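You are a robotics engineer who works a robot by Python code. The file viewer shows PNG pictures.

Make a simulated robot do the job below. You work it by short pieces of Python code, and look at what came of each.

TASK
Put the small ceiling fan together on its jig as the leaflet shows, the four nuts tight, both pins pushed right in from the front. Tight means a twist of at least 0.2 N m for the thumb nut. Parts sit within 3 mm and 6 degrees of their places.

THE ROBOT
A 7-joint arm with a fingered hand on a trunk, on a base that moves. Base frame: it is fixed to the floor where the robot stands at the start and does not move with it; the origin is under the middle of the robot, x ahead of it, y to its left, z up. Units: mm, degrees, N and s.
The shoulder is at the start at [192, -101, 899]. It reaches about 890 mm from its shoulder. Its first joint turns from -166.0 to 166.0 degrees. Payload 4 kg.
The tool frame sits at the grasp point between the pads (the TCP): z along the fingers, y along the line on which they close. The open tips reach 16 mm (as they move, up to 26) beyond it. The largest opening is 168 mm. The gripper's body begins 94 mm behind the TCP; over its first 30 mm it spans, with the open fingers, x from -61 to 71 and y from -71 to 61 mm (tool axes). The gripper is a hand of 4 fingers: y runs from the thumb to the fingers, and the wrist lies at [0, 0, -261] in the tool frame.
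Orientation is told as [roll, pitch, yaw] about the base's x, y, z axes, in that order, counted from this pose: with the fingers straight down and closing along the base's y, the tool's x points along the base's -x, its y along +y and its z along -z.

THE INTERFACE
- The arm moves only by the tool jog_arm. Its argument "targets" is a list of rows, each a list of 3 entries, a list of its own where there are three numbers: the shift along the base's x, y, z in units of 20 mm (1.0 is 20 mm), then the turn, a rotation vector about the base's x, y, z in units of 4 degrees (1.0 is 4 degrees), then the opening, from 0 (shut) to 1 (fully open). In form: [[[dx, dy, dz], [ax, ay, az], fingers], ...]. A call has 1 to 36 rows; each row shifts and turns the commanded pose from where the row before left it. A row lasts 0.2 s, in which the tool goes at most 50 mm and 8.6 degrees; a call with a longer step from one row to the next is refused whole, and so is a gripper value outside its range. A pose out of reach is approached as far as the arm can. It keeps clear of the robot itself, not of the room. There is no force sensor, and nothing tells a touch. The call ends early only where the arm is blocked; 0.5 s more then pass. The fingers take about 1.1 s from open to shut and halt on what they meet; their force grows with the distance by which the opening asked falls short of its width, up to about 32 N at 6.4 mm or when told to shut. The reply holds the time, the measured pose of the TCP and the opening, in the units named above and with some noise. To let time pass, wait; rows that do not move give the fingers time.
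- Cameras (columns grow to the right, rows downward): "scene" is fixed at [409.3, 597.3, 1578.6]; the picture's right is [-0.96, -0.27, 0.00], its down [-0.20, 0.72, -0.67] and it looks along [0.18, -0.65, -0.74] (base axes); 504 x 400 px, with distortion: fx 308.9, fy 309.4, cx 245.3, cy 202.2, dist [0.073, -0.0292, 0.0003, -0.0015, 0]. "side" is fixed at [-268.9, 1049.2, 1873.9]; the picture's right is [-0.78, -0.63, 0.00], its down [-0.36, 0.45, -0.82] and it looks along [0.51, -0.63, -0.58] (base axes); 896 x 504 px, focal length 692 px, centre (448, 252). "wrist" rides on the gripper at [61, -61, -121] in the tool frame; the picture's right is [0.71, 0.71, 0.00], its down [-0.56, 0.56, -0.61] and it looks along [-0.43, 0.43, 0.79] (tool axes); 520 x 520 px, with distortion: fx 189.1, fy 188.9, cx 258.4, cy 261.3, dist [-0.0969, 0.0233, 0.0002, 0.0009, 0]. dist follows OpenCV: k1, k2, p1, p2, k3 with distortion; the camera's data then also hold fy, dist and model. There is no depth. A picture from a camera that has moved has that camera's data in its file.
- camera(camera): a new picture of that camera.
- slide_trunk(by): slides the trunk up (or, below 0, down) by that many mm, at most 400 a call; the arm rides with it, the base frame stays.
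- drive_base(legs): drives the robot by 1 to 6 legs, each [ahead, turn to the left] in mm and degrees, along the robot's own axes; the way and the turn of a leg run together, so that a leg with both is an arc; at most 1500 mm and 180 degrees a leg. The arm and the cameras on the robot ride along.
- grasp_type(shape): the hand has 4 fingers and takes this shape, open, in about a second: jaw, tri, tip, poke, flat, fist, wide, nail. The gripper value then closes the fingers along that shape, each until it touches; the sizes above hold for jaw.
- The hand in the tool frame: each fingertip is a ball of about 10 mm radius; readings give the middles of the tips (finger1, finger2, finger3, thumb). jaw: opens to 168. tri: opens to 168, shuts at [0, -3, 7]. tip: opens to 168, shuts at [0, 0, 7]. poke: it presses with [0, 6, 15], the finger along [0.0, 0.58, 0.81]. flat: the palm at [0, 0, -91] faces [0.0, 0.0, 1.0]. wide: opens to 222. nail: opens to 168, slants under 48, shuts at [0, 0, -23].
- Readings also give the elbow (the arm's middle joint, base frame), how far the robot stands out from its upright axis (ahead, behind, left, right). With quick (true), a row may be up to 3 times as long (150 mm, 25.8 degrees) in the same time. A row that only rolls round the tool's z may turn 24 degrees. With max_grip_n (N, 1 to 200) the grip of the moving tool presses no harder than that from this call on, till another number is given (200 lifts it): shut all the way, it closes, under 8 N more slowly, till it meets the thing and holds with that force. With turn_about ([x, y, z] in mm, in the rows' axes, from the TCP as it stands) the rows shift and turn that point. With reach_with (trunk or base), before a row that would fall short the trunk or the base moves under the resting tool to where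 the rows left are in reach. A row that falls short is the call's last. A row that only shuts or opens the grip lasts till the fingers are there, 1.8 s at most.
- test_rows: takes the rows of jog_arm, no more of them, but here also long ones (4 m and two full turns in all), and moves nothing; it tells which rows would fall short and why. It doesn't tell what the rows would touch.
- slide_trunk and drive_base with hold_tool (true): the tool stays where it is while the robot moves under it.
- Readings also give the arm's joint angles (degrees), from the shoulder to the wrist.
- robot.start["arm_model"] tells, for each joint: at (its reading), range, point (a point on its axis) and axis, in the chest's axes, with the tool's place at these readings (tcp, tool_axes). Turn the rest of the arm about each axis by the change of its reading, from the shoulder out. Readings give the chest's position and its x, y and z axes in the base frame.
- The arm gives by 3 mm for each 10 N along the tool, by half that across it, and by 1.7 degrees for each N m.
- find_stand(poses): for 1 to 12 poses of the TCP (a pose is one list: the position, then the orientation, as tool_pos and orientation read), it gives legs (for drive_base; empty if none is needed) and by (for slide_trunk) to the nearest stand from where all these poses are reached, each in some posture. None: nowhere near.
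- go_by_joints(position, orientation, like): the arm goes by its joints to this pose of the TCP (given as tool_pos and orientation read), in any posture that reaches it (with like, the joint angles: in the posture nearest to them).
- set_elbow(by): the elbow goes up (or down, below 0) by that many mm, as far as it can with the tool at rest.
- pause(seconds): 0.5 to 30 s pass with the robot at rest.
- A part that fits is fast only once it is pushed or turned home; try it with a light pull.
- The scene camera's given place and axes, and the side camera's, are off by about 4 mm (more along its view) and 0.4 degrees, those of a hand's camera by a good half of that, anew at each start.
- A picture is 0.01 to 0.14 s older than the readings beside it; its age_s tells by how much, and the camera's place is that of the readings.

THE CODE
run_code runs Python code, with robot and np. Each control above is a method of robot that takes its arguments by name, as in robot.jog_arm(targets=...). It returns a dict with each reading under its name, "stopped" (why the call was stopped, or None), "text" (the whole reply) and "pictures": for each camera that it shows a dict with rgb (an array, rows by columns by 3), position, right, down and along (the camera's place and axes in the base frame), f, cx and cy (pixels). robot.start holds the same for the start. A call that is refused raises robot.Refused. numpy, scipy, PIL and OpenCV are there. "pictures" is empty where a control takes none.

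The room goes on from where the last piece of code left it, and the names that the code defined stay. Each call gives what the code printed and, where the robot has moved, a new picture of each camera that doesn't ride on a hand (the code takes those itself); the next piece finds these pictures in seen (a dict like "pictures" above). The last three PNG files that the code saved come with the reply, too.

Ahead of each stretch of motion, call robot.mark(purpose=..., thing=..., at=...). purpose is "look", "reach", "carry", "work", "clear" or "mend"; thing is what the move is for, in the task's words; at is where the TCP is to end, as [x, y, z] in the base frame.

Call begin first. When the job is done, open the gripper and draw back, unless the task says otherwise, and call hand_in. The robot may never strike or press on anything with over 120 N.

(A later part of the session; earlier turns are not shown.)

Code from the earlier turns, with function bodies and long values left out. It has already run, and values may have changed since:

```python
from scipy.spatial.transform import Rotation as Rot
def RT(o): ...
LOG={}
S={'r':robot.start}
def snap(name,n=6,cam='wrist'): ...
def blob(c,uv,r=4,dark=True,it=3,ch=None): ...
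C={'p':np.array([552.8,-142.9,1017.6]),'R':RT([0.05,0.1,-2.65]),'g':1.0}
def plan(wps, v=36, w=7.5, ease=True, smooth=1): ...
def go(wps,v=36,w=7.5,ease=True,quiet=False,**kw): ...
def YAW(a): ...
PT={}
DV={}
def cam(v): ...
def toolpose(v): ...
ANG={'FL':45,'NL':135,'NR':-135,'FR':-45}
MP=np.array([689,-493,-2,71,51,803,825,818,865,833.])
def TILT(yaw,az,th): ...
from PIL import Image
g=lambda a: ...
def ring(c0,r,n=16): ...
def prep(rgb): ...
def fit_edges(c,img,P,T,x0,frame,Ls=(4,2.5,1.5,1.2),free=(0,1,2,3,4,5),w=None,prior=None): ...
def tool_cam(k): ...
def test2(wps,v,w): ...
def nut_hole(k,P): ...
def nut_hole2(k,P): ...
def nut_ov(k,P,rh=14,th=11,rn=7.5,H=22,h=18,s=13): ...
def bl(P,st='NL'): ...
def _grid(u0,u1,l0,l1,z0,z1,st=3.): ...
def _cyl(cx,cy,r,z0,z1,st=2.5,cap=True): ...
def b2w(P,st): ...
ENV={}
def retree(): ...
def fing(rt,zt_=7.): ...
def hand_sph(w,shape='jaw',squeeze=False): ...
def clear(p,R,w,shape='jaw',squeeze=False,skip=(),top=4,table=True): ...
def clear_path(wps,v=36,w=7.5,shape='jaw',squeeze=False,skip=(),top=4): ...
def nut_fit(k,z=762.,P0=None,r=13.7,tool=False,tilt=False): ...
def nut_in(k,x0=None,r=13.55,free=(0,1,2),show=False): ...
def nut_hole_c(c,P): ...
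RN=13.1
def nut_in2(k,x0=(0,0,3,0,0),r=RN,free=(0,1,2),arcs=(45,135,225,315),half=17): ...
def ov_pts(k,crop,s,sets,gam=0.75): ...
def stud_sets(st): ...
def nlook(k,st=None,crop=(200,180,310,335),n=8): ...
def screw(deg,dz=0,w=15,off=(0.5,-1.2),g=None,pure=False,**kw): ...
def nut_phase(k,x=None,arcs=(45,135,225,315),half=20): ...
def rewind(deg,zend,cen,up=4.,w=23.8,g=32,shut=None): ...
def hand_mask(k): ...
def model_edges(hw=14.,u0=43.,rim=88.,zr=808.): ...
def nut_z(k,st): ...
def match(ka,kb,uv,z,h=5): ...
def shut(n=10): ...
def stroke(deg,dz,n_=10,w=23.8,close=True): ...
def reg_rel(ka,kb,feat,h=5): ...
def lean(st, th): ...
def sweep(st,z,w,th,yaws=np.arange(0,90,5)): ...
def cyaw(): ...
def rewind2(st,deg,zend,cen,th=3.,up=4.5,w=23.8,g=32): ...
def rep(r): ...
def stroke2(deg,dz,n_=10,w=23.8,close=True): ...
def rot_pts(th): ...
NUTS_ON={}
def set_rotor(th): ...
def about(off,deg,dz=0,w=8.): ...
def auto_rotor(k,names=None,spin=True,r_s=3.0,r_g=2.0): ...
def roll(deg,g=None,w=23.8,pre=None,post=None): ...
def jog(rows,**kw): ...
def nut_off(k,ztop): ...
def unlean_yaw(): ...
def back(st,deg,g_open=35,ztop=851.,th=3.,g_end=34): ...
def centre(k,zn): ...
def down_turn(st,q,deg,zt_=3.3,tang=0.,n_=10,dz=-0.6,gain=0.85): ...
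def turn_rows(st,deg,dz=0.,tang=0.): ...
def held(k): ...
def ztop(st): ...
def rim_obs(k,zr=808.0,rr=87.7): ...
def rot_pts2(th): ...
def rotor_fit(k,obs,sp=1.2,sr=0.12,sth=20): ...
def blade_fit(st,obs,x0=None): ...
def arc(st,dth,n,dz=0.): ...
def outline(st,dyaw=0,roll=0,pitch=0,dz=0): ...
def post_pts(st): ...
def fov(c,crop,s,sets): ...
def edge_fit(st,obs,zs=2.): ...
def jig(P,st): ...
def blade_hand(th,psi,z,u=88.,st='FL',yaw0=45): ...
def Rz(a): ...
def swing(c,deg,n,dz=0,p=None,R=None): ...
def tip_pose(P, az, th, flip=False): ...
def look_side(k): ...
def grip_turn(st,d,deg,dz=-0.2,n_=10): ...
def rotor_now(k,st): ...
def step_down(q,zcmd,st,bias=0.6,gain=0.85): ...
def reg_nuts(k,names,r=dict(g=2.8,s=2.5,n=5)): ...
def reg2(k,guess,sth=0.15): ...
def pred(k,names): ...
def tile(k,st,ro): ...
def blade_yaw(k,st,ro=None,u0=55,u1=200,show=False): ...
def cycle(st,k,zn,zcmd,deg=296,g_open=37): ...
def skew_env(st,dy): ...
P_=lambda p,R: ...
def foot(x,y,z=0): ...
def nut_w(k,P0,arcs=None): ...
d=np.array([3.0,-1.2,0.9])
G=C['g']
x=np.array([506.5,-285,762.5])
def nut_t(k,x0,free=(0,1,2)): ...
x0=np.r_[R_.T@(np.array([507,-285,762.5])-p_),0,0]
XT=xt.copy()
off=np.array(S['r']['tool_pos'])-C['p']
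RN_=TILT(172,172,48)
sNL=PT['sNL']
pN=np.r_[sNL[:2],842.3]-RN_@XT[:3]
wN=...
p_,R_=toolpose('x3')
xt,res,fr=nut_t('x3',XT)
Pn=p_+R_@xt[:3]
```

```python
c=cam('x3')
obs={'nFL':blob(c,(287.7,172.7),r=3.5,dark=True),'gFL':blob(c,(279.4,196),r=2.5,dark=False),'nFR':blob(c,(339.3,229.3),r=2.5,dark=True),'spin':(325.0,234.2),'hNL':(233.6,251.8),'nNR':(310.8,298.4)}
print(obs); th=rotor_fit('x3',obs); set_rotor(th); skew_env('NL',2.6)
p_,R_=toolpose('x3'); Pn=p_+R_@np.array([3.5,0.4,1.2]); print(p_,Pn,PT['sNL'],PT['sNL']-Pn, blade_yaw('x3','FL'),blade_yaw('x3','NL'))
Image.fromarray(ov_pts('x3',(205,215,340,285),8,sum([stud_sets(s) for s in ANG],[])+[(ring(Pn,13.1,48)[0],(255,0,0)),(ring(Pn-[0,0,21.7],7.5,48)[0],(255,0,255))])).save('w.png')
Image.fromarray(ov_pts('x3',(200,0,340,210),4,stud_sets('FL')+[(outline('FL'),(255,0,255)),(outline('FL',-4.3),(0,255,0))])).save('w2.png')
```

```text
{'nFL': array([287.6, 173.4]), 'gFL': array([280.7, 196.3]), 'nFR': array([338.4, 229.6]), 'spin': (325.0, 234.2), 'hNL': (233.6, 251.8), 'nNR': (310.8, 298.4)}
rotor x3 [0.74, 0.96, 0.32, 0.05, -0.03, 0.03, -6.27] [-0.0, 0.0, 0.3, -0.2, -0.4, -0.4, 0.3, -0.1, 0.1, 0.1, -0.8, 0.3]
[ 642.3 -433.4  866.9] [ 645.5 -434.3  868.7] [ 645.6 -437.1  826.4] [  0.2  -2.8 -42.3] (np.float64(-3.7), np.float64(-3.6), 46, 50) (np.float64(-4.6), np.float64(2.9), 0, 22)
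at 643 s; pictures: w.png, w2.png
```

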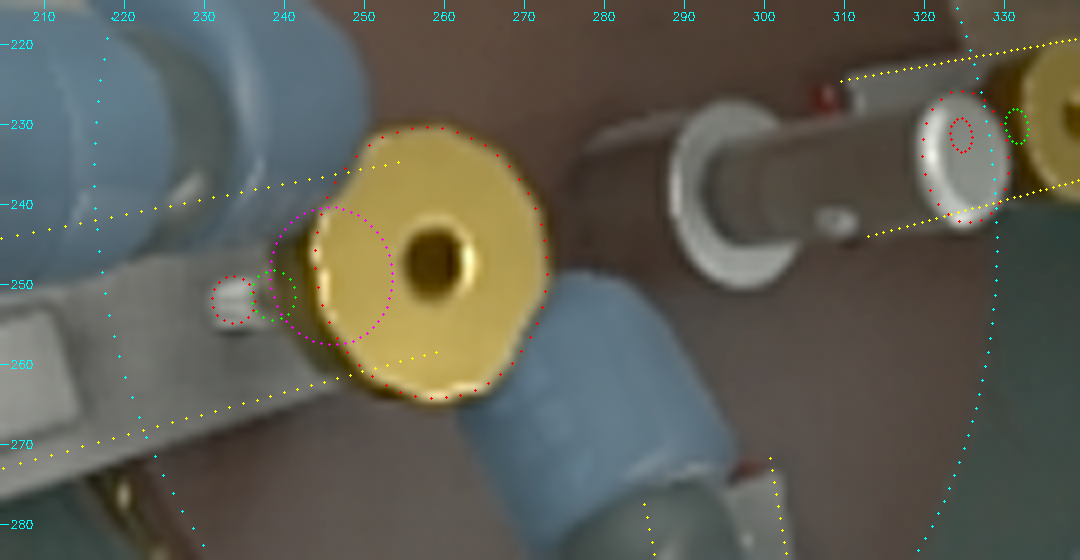

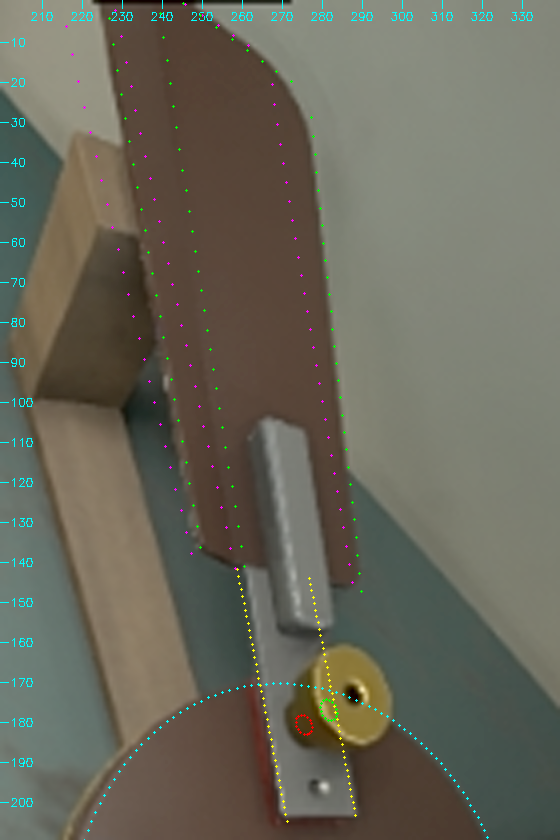

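```python
go([dict(d=[0.2,-2.8,-17.0])],8,7,max_grip_n=8)
snap('x4',n=8); DV['x4']=np.zeros(6)
def reg3(k,names,extra={},sth=0.2):
    for it in range(2):
        c=cam(k); g=pred(k,names); obs=dict(extra)
        for n,uv in g.items():
            D=dict(PT); D.update(rot_pts2(MP[2])); dist=np.linalg.norm(D[n]-c['position'])
            obs[n]=blob(c,uv,r=max(2.5,{'g':2.0,'s':2.5,'n':3.4}[n[0]]*189/dist*(1.25 if it==0 else 1.05)),dark=n[0]=='n')
        th=rotor_fit(k,obs,sth=sth)
    return obs
f0={k:v for k,v in zip(['nFL','gFL','nFR'],[0,0,0])}
print(reg3('x4',['nFL','gFL','nFR']))
xt,res,fr=nut_t('x4',xt); print(xt,res,nut_t('x4',xt,(0,1,2,3,4))[:2])
p_,R_=toolpose('x4'); Pn=p_+R_@np.array([3.5,0.4,1.2]); print(p_,Pn,PT['sNL']-Pn)
Image.fromarray(ov_pts('x4',(205,160,360,310),7,sum([stud_sets(s) for s in ANG],[])+[(ring(Pn,13.1,48)[0],(255,0,0)),(ring(Pn-[0,0,21.7],7.5,48)[0],(255,0,255))])).save('w.png')
```

```text
t 644.2 pos [642.9, -437.0, 848.2] ori [-0.9, 47.9, 171.0] err [ 0.4 -0.6  1.1] [ 0.6  0.  -0.3] w 23.0 q [62.2, -53.5, 48.1, 96.7, -2.5, -12.6, 88.0] cz 1087.5
rotor x4 [2.26, 0.62, -0.68, 0.05, -0.01, 0.04, -6.29] [0.1, 0.1, 0.0, -0.1, -0.3, -0.2]
rotor x4 [2.28, 0.61, -0.71, 0.05, -0.01, 0.04, -6.29] [0.1, 0.1, 0.0, -0.1, -0.3, -0.2]
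{'nFL': array([296. , 164.2]), 'gFL': array([288.4, 189.7]), 'nFR': array([348.8, 226.2])}
[3.5 0.3 1.1 0.  0. ] 0.07 (array([ 3.6,  0.3,  1.1, -0.2, -0.1]), 0.09)
[ 643.  -437.7  848.5] [ 646.2 -438.6  850.3] [ -0.6   1.4 -23.9]
at 644 s; pictures: scene, side, w.png
```

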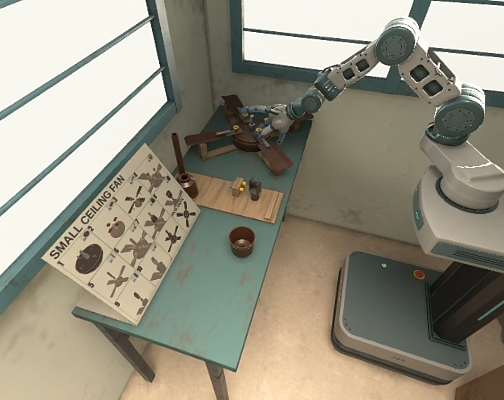

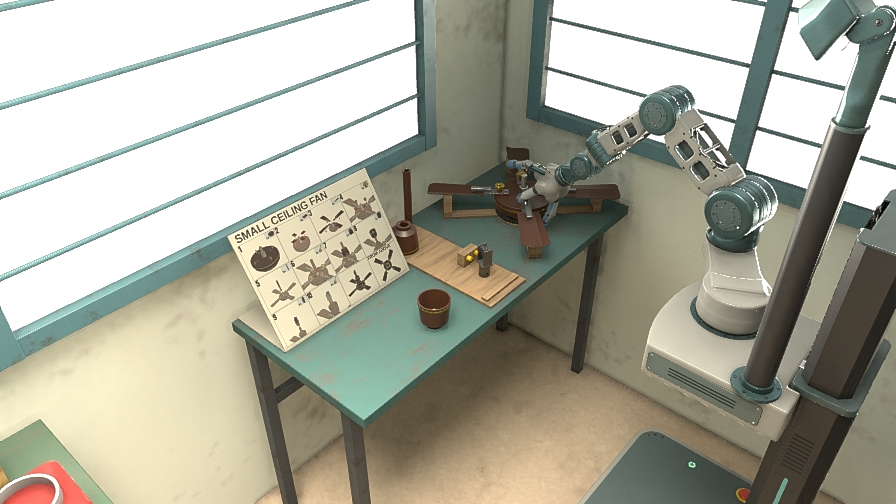

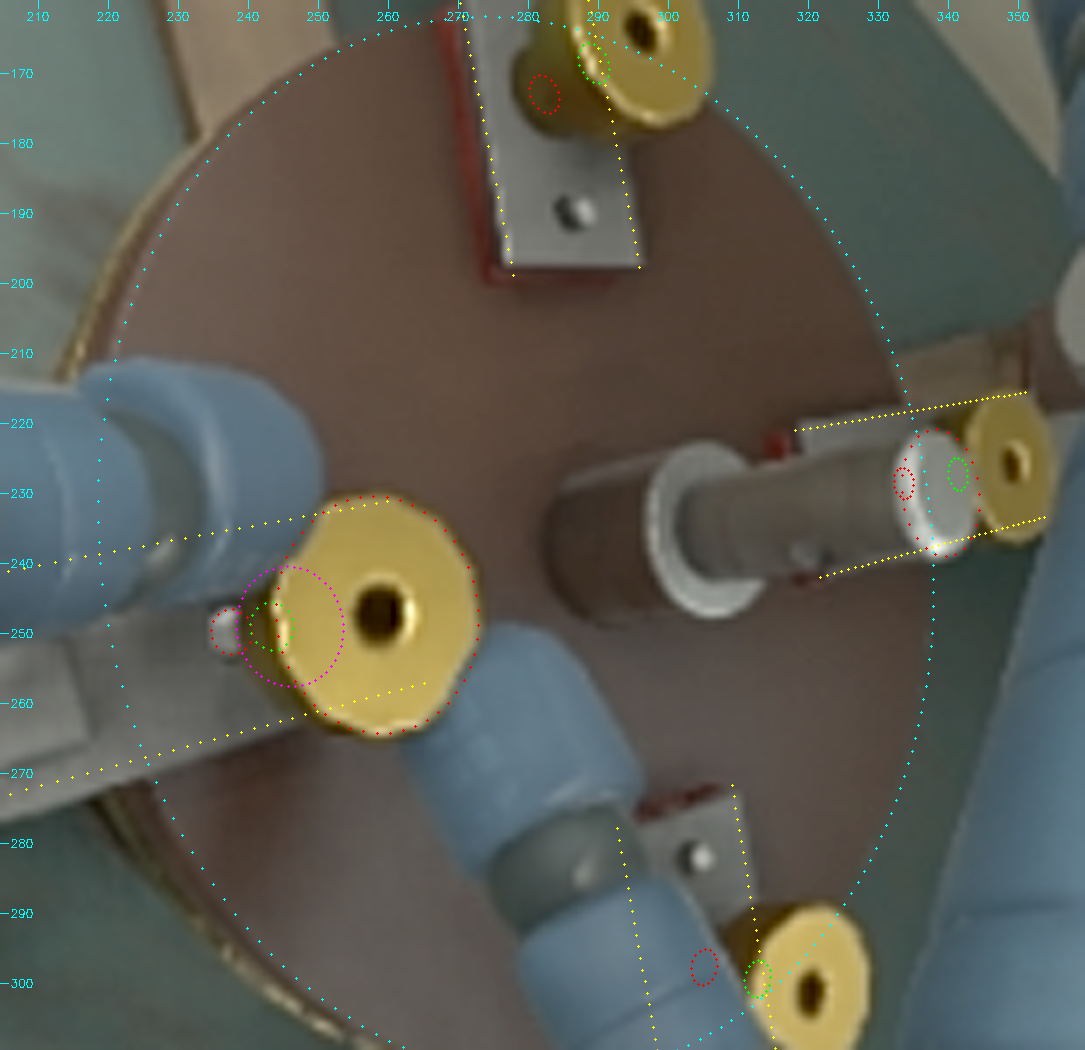

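```python
go([dict(d=[-0.6,1.3,-0.8],n=1),dict(d=[0,0,0],n=1),dict(d=[0,0,-7.6],v=3.5)],6,7,ease=False,max_grip_n=8)
snap('x5',n=8); DV['x5']=DV['x4']*0
print(reg3('x5',['nFL','gFL','nFR','nNR','gNR']))
xt,res,fr=nut_t('x5',xt); print(xt,res,nut_t('x5',xt,(0,1,2,3,4))[:2],S['r']['fingertips'])
p_,R_=toolpose('x5'); Pn=p_+R_@xt[:3]; print(p_,Pn,PT['sNL']-Pn)
Image.fromarray(ov_pts('x5',(205,160,360,310),7,sum([stud_sets(s) for s in ANG],[])+[(ring(Pn,13.1,48)[0],(255,0,0)),(ring(Pn-[0,0,21.7],7.5,48)[0],(255,0,255))])).save('w.png')
```

```text
t 645.5 pos [642.1, -435.8, 839.9] ori [-0.9, 47.9, 171.0] err [ 0.2 -0.7  1.2] [ 0.6  0.  -0.3] w 22.9 q [62.0, -53.3, 49.2, 96.6, -2.6, -13.6, 88.0] cz 1087.5
rotor x5 [1.8, 1.5, 0.37, 0.05, -0.04, 0.03, -6.26] [0.1, -0.0, 0.2, -0.2, -0.6, -0.3, -0.1, 0.1, 0.0, 0.1]
rotor x5 [1.78, 1.52, 0.37, 0.04, -0.04, 0.03, -6.24] [0.1, -0.0, 0.2, -0.2, -0.2, -0.2, -0.1, 0.1, -0.0, 0.1]
{'nFL': array([302.9, 161.7]), 'gFL': array([294.4, 188.1]), 'nFR': array([355.6, 225.7]), 'nNR': array([327.2, 302.6]), 'gNR': array([311.5, 282.9])}
[ 3.4 -0.1  0.4  0.   0. ] 0.09 (array([ 3.5, -0.3,  0.2, -1. , -0.6]), 0.08) [[96.1, -0.3, 5.8], [0.1, 19.5, 6.5], [-97.2, 0.0, 4.8], [0.0, -18.6, 5.8]]
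[ 643.1 -436.3  839.9] [ 645.7 -436.5  842.2] [ -0.1  -0.6 -15.8]
at 646 s; pictures: scene, side, w.png
```

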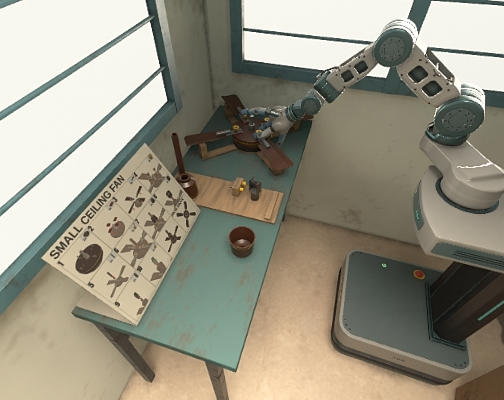

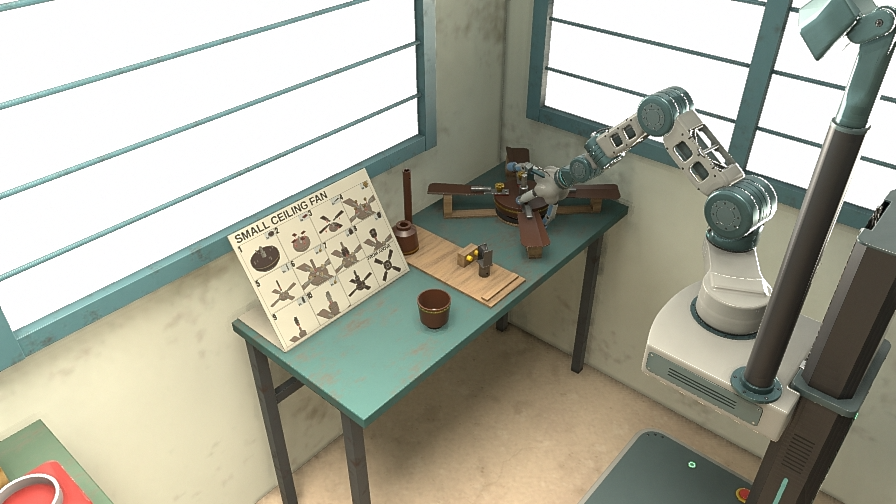

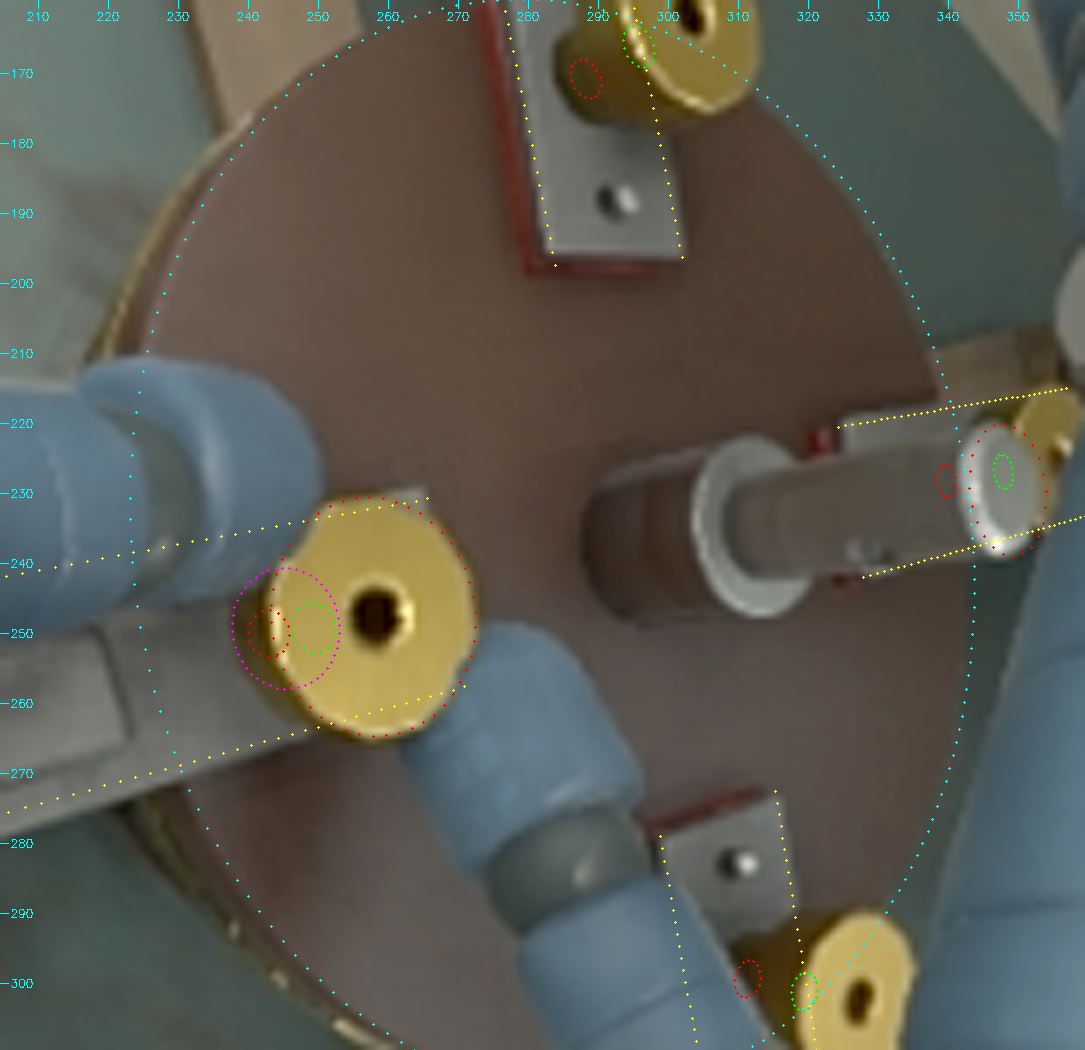

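```python
NUTS_ON['NL']=842.3; set_rotor(-6.25); skew_env('NL',2.9)
g0=C['g']; C['g']=40/168.
wU=[dict(p=C['p']+[-14,2,22],v=16),dict(p=[590,-440,915],R=TILT(172,172,38)),dict(p=[480,-425,925],R=TILT(205,172,12)),dict(p=[396,-426,925],R=YAW(250))]
print(clear_path(wU,30,8,shape='tip',top=5)); test2(wU,30,8); C['g']=g0
print(clear([645.6,-437,925],YAW(250),168,'jaw'))
```

```text
(16, [(5.0, 'nutNL', 'f2', 0), (7.2, 'table', 'f3', 0), (11.8, 'ribNL', 'th', 0), (13.9, 'bladeNL', 'f2', 0), (19.2, 'motor', 'f2', 0)])
16 rows
every row is in reach
fingertips at the last pose, as now bent (base frame): [[431.0, -336.0, 921.0], [415.0, -434.0, 920.0], [363.0, -518.0, 922.0], [379.0, -420.0, 920.0]]
[(51.5, 'spindle', 'f2'), (69.6, 'nutFL', 'f2'), (69.6, 'nutNR', 'f3'), (84.6, 'ribNR', 'f3')]
at 646 s; pictures: scene, side
```

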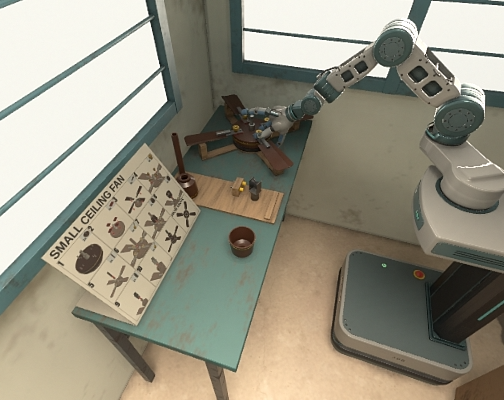

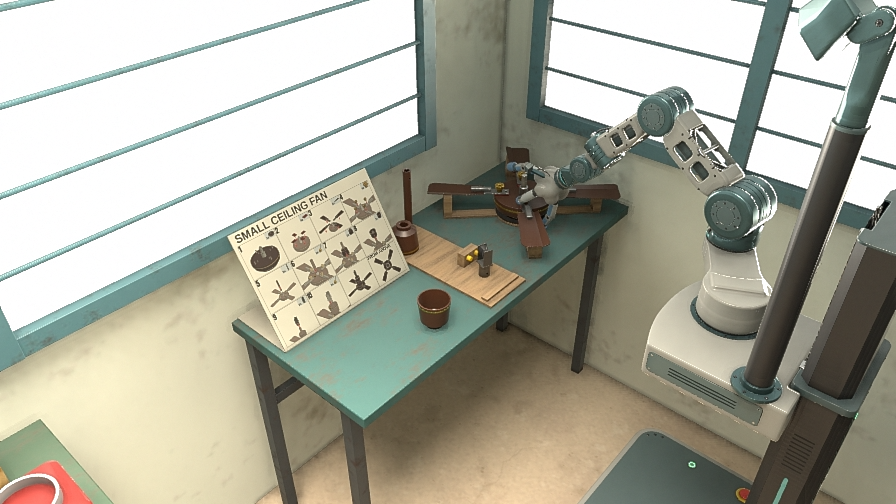

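```python
robot.mark(purpose='clear',thing='thumb nut',at=[600,-437,915])
C['g']=40/168.; jog([[[0,0,0],[0,0,0],C['g']]])
wU=[dict(p=C['p']+[-14,2,22],v=14),dict(p=[600,-442,905],R=TILT(176,172,36)),dict(p=[595,-437,918],R=YAW(235))]
print(clear_path(wU,26,8,shape='tip',top=5))
go(wU,26,8)
robot.mark(purpose='reach',thing='thumb nut',at=[645.6,-437,845])
r=robot.grasp_type(shape='jaw'); S['r']=r; C['g']=1.0
r=robot.drive_base(legs=[[245,0]],hold_tool=True); S['r']=r; print(r['text'])
snap('x6',n=8); DV['x6']=np.zeros(6)
Image.fromarray(ov_pts('x6',(60,40,460,340),3,sum([stud_sets(s) for s in ANG],[]))).save('w.png')
```

```text
t 646.9 pos [642.5, -437.6, 839.7] ori [-0.9, 47.9, 170.9] err [ 0.6 -2.5  1. ] [0.61, 0.01, -0.43] w 42.1 q [62.0, -53.2, 49.4, 96.4, -2.5, -13.6, 88.0]
(14, [(5.0, 'nutNL', 'f2', 0), (6.7, 'table', 'f3', 0), (11.6, 'ribNL', 'th', 0), (13.4, 'bladeNL', 'f2', 0), (18.6, 'motor', 'f2', 0)])
t 650.2 pos [594.7, -438.9, 920.4] ori [-0.2, -0.1, -125.3] err [-0.3 -1.9  2.4] [ 0.   0.2 -0.3] w 42.2 q [41.9, -28.9, 54.8, 48.4, 0.0, 77.1, 19.9] cz 1088.7
time_s: 656.4
tool_pos: [588.3, -439.1, 920.3]
orientation: [-0.1, -0.2, -125.5]
grip_width: 168.0
shape: jaw
fingertips: [[93.4, -0.7, 6.6], [0.6, 93.1, 7.2], [-93.5, -0.4, 7.0], [0.1, -93.5, 7.3]]
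joint angles: [75.8, -65.1, 16.0, 112.8, 0.2, 51.4, 22.1]
elbow: [354.4, -382.5, 1330.4]
trunk travel left (down, up): [-574.0, 16.0]
robot x, y, heading: [150.7, -192.0, -2.5]
stands out: [539.0, 255.0, 267.0, 320.0]
chest position: [152.5, -192.2, 1089.1]
chest axes: [[0.999, -0.0455, 0.0005], [0.0455, 0.999, 0.0], [-0.0005, 0.0, 1.0]]
at 656 s; pictures: scene, side, w.png
```

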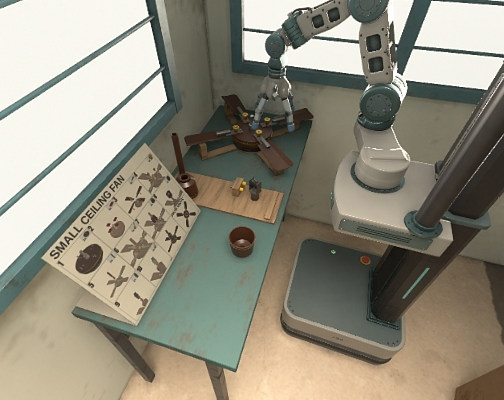

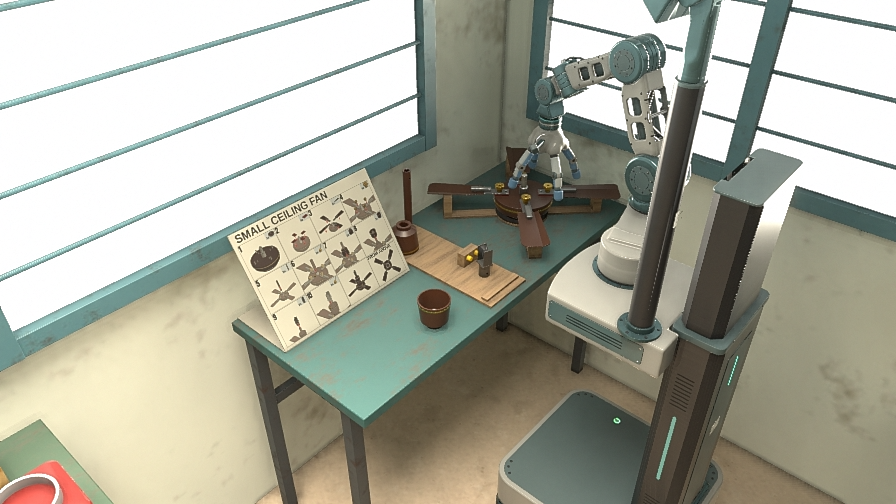

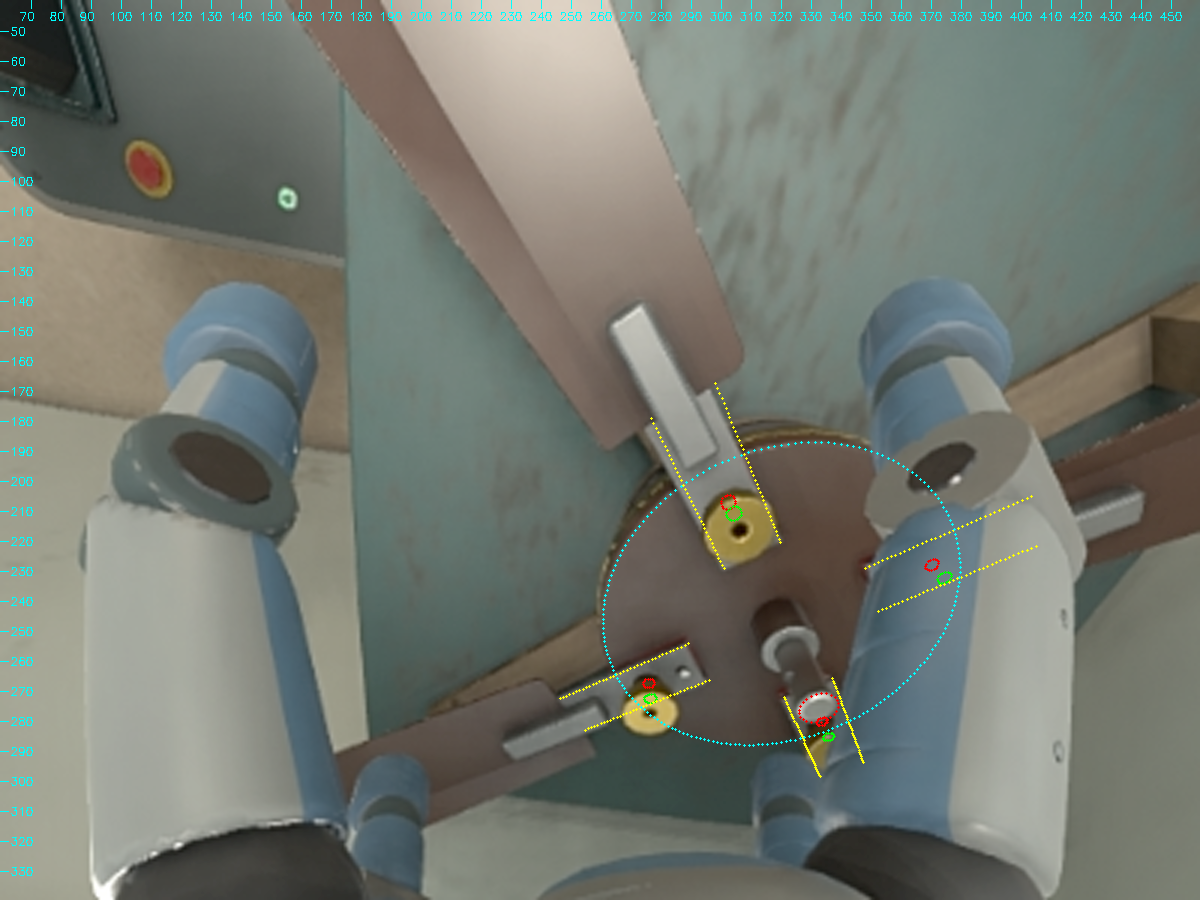

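```python
r=S['r']; C['p']=np.array(r['tool_pos'])+[0,0.8,-1.2]; C['R']=Rz(0.3)@RT(r['orientation'])
c=cam('x6'); obs={'nNL':blob(c,(305.8,215.8),r=3,dark=True),'nNR':blob(c,(276,277),r=2.5,dark=True),'gNR':blob(c,(287.3,263.8),r=2.5,dark=False),'spin':(331.8,275.4)}
th=rotor_fit('x6',obs,sth=0.3); set_rotor(th); skew_env('NL',2.9); print(blade_yaw('x6','NL'),blade_yaw('x6','NR'),blade_yaw('x6','FL'))
L=lean('NL',3); tg=np.r_[PT['sNL'][:2],842.3]-L@YAW(10)@[0,0,13]
wH=[dict(p=[625,-436,905],R=L@YAW(305),g=70),dict(p=tg+[-2,2,22],R=L@YAW(355),g=40),dict(p=tg,R=L@YAW(10),g=36)]
print(tg,clear_path(wH,24,8.4,top=5))
rows,seq=plan(wH,24,8.4); ax=L@[0,0,1.]
print(len(rows),robot.test_rows(targets=rows+[[[0,0,0],(-ax*294/13/4).tolist(),0.2]]*13)['text'])
```

```text
rotor x6 [0.53, 0.02, -0.01, 0.02, -0.02, -0.01, -6.13] [0.1, 0.1, 0.2, -0.3, -0.4, -0.1, 0.1, 0.2]
(np.float64(3.2), np.float64(2.7), 50, 40) (np.float64(-0.0), np.float64(-1.8), 38, 38) (np.float64(-4.2), np.float64(-4.4), 8, 4)
[ 645.1 -436.7  855.3] (18, [(5.4, 'nutNL', 'f2', 17), (12.6, 'ribNL', 'f2', 17), (20.1, 'bladeNL', 'f2', 17), (22.7, 'spindle', 'th', 17), (26.7, 'motor', 'f1', 17)])
18 every row is in reach
fingertips at the last pose, as now bent (base frame): [[624.0, -529.0, 852.0], [557.0, -415.0, 845.0], [670.0, -347.0, 846.0], [737.0, -460.0, 853.0]]
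at 656 s; pictures: scene, side
```

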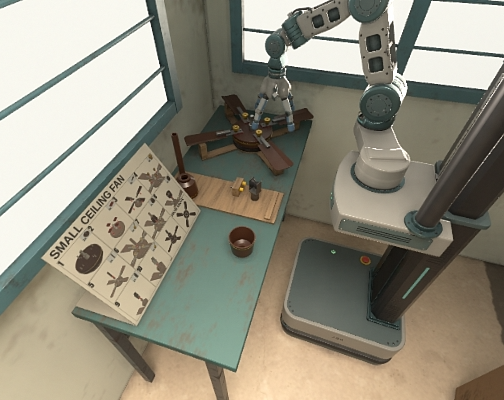

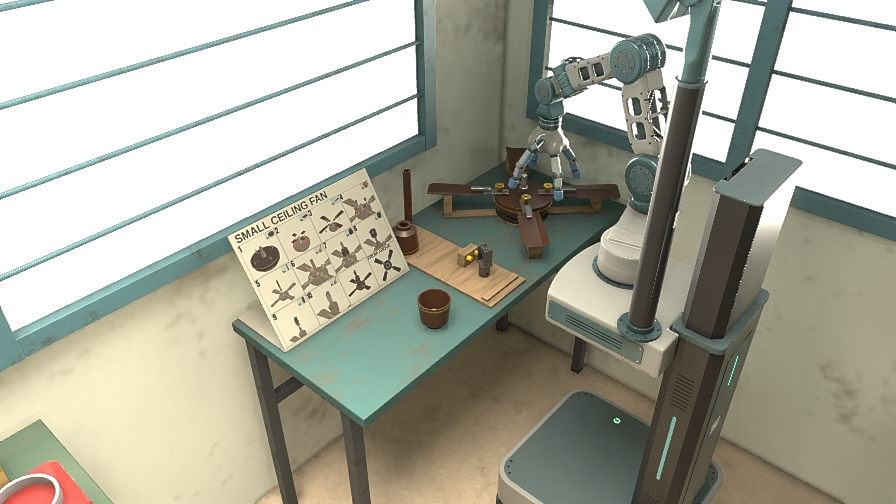

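```python
wH=[dict(p=[625,-436,905],R=L@YAW(305),g=70),dict(p=tg+[-1,1,24],R=L@YAW(355),g=42),dict(p=tg,R=L@YAW(10),g=41)]
go(wH,24,8.4)
q,ph=centre('x7',842.3); print(nut_z('x7','NL'),nut_in2('x7',(q[0],q[1],q[2],0,0),free=(0,1,2,3,4),half=40))
Image.fromarray(ov_pts('x7',(130,130,390,340),4,sum([stud_sets(s) for s in ANG],[]))).save('w.png')
```

```text
t 660.4 pos [643.9, -438.3, 856.8] ori [-2.4, -1.5, 9.7] err [-1.2 -1.6  1.5] [ 0.2 -0.  -0.3] w 42.3 q [76.1, -68.9, 31.8, 103.3, 2.3, 42.6, -111.1] cz 1089.6
x7 nut in tool [-0.5, 2.3, 14.1] (z by pose 14.3, by size 13.8) world [643.3, -437.8, 842.5] rotor -4.5 phase (-9.2, 0.11)
(np.float64(839.58), 1.36, [642.62, -439.62, 856.66]) ([-1.01, 2.73, 14.9, -3.4, 0.8], [257.14, 242.9], 0.07)
at 660 s; pictures: scene, side, w.png
```

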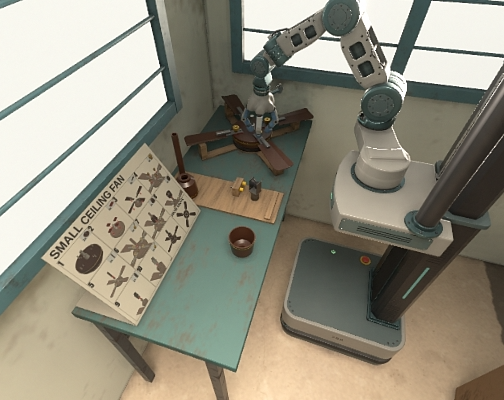

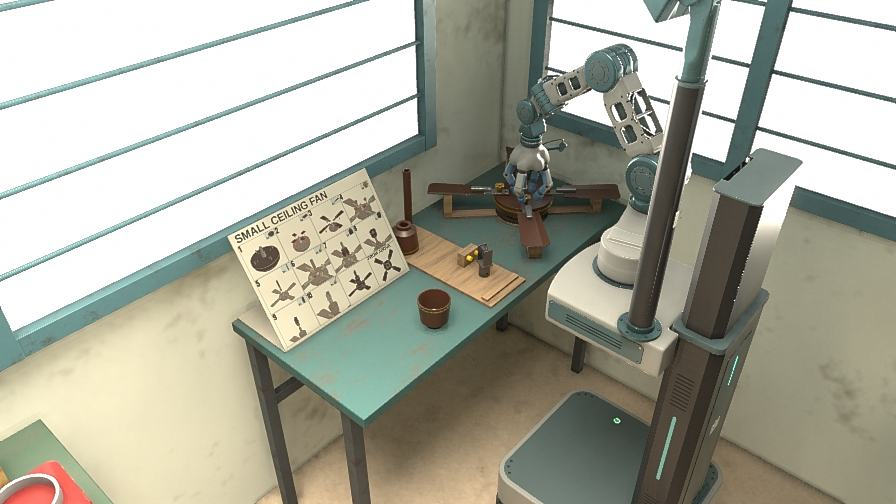

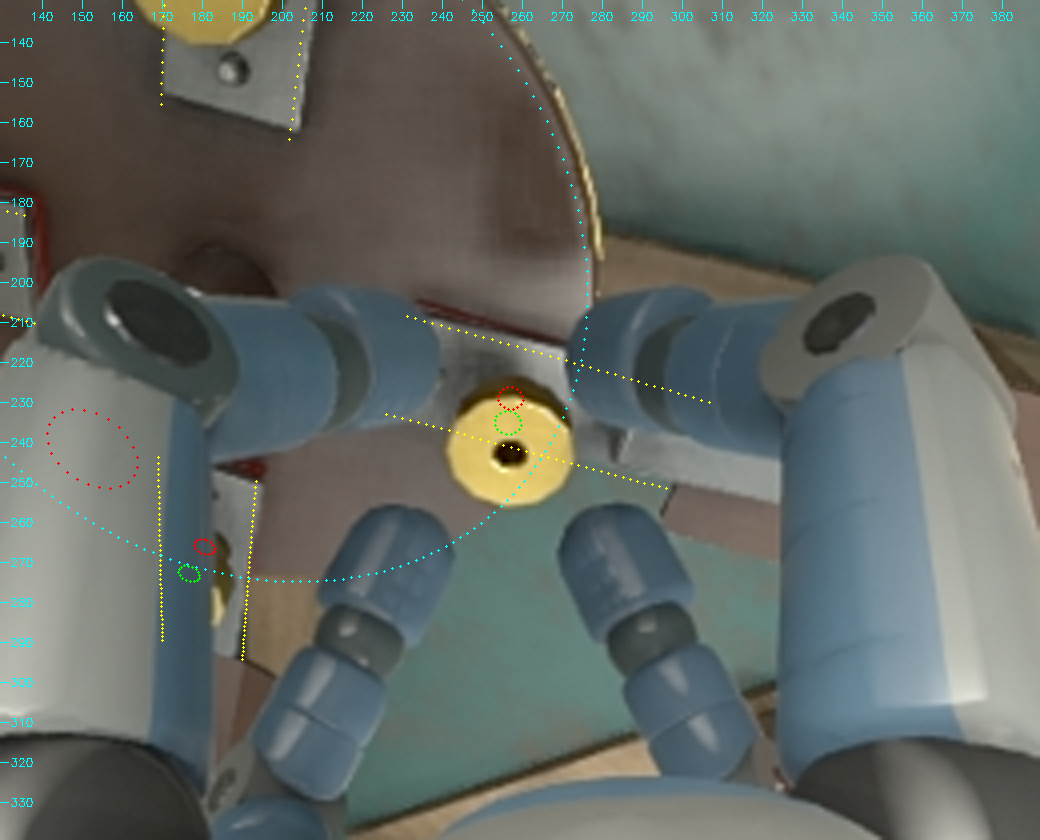

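```python
robot.mark(purpose='work',thing='thumb nut',at=[645.6,-437,843])
Pn=C['p']+C['R']@q; R1=lean('NL',1.2)@YAW(10); t1=Pn-R1@[0,0,3.3]; t1[:2]=C['p'][:2]+0.85*(t1[:2]-C['p'][:2]); print(t1)
go([dict(p=t1,R=R1,g=37,n=2),dict(n=1)],8,8,ease=False)
q,ph=centre('x8',842.3)
if np.linalg.norm(q[:2])<2.2:
    d=0.7*(C['R']@np.r_[q[:2],0]); d[2]=0
    G=C['g']; C['p']=C['p']+d+[0,0,-1.2]; C['g']=0.
    jog([[(d/20).tolist(),[0,0,0],G],[[0,0,0],[0,0,0],0.],[[0,0,-1.2/20],[0,0,0],0.]],max_grip_n=10)
    x,ph=held('x9')
    screw(-292,dz=-1.0,w=18,off=(0,0),max_grip_n=10)
    held('xa'); print(nut_z('xa','NL'),blade_yaw('xa','NL'))
```

```text
[ 645.5 -435.2  844.4]
t 661.4 pos [645.1, -437.1, 845.4] ori [-1.1, -0.9, 9.6] err [-0.4 -1.9  1. ] [ 0.  -0.3 -0.4] w 37.3 q [75.4, -67.5, 34.0, 102.3, 1.1, 42.5, -110.9] cz 1089.6
x8 nut in tool [0.5, 0.3, 2.3] (z by pose 3.1, by size 1.0) world [643.6, -436.6, 843.2] rotor -5.3 phase (-6.7, 0.1)
t 662.8 pos [645.0, -436.8, 843.2] ori [-1.1, -0.9, 9.6] err [-0.2 -1.8 -0. ] [0.01, -0.32, -0.41] w 21.1 q [75.4, -67.4, 34.1, 102.3, 1.1, 42.4, -110.9]
x9 held ([0.76, 0.24, 0.85, 0.0, 0.0], [256.32, 249.39], 0.17) phase (-11.7, 0.12) tool [ 644.5 -437.   842.9] [[20.1, 0.3, 6.2], [-0.8, 20.1, 6.7], [-18.8, -0.3, 5.9], [0.9, -18.8, 6.4]]
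t 666.9 pos [645.8, -436.2, 843.0] ori [-1.1, 0.6, 77.8] err [ 0.6 -1.2  0.8] [0.12, -0.2, -0.19] w 21.7 q [45.1, -27.9, 24.1, 120.1, 0.5, 34.7, 172.2]
xa held ([0.73, 0.45, 0.67, 0.0, 0.0], [256.29, 249.39], 0.11) phase (-14.9, 0.26) tool [ 644.9 -436.7  842.9] [[20.1, 0.3, 6.2], [-0.8, 20.1, 6.7], [-18.8, -0.3, 5.9], [0.2, -18.8, 5.7]]
(np.float64(842.37), 0.84, [644.92, -436.72, 842.88]) (np.float64(-6.0), np.float64(3.5), 0, 13)
at 667 s; pictures: scene, side
```

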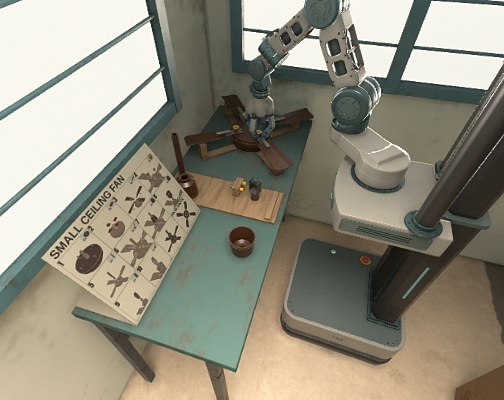

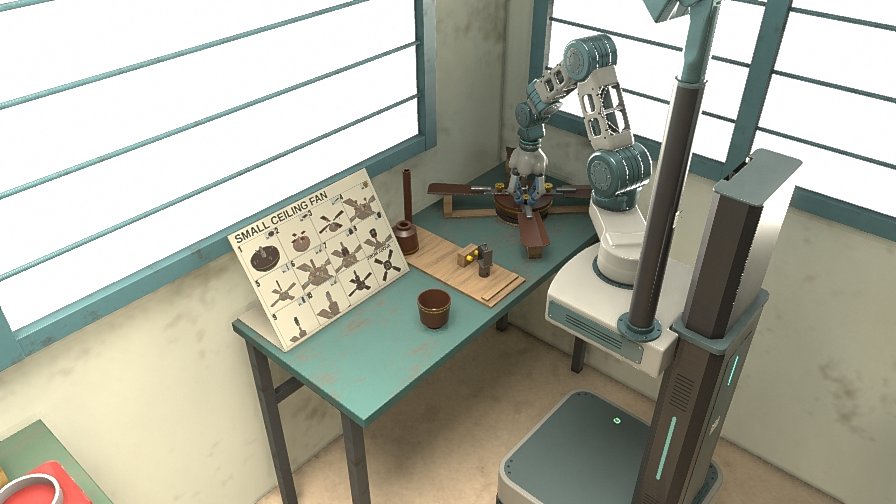

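```python
def cycle(st,k,zn,zcmd,deg=284,bk=None,g_open=37):
    NUTS_ON[st]=zn; back(st,bk or deg,g_open=g_open,g_end=36,ztop=850.5)
    q,ph=centre(k+'a',zn); d=step_down(q,zcmd,st)
    if np.linalg.norm(d[:2])>4: print('too far off'); return False
    grip_turn(st,d,-deg); x,ph2=held(k+'b'); ro=rotor_now(k+'b',st); print(nut_z(k+'b',st),'rotor',ro,'blade',blade_yaw(k+'b',st))
    sl=(ph2[0]-ph[0]+15)%30-15; print('slip',round(sl,1))
    return abs(sl)<12 and abs(ro-MP[2])<2.2 and not S['r']['stopped']
ok=cycle('NL','xb',841.6,843.8,bk=292)
if ok: ok=cycle('NL','xc',840.9,843.2)
print(ok)
k='xcb' if 'xcb' in LOG else 'xbb'
Image.fromarray(ov_pts(k,(0,100,520,400),3,sum([stud_sets(s) for s in ANG],[])+[(outline('NL'),(255,0,255))])).save('w.png')
```

```text
t 671.1 pos [645.5, -435.1, 848.8] ori [-2.7, -1.5, 9.8] err [ 0.5 -0.2 -1.7] [-0.06, -0.06, -0.24] w 37.9 q [68.4, -60.4, 29.0, 109.4, 2.5, 39.2, -112.0]
xba nut in tool [0.9, -1.1, 8.1] (z by pose 8.1, by size 8.1) world [644.4, -436.6, 841.6] rotor -5.8 phase (8.1, 0.16)
step [0.0, -1.7, -6.7] nut top will be at tool z 1.3
t 675.5 pos [646.3, -435.3, 842.1] ori [-1.8, 2.1, 85.7] err [ 1.3  1.3 -1.5] [0.12, 0.23, -0.27] w 20.3 q [45.6, -29.8, 23.4, 121.5, 1.9, 32.8, 164.8]
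xbb held ([1.12, 0.55, 0.81, 0.0, 0.0], [256.81, 248.93], 0.09) phase (11.9, 0.13) tool [ 645.4 -437.5  843.1] [[20.2, -0.6, 7.3], [0.8, 21.7, 7.5], [-18.9, 0.2, 6.6], [-0.9, -18.6, 6.4]]
(np.float64(840.48), 1.23, [645.43, -437.46, 843.07]) rotor -5.0 blade (np.float64(-5.8), np.float64(4.4), 8, 4)
slip 3.8
t 679.6 pos [645.8, -437.7, 849.4] ori [-2.5, -1.4, 9.9] err [ 0.8 -1.1 -1.1] [0.12, 0.07, -0.13] w 36.9 q [68.6, -60.2, 29.5, 108.8, 2.4, 39.4, -112.4]
xca nut in tool [0.8, 1.4, 8.8] (z by pose 9.0, by size 8.6) world [643.9, -437.5, 841.1] rotor -5.0 phase (-3.8, 0.13)
step [-0.3, 0.3, -7.3] nut top will be at tool z 1.6
t 684.6 pos [646.2, -436.4, 842.1] ori [-2.0, 1.8, 85.4] err [ 1.5 -0.2 -0.9] [0.4, 0.01, -0.56] w 20.5 q [45.6, -29.4, 23.5, 121.4, 1.5, 32.6, 164.9]
xcb held ([0.55, 0.58, 0.62, 0.0, 0.0], [256.39, 249.5], 0.2) phase (-6.4, 0.12) tool [ 645.5 -437.9  841.7] [[18.9, -0.1, 6.9], [-0.7, 20.5, 6.7], [-20.1, 0.4, 6.2], [0.5, -17.6, 6.0]]
(np.float64(839.37), 1.07, [645.53, -437.86, 841.71]) rotor -5.2 blade (np.float64(-6.0), np.float64(4.2), 8, 3)
slip -2.6
True
at 685 s; pictures: scene, side, w.png
```

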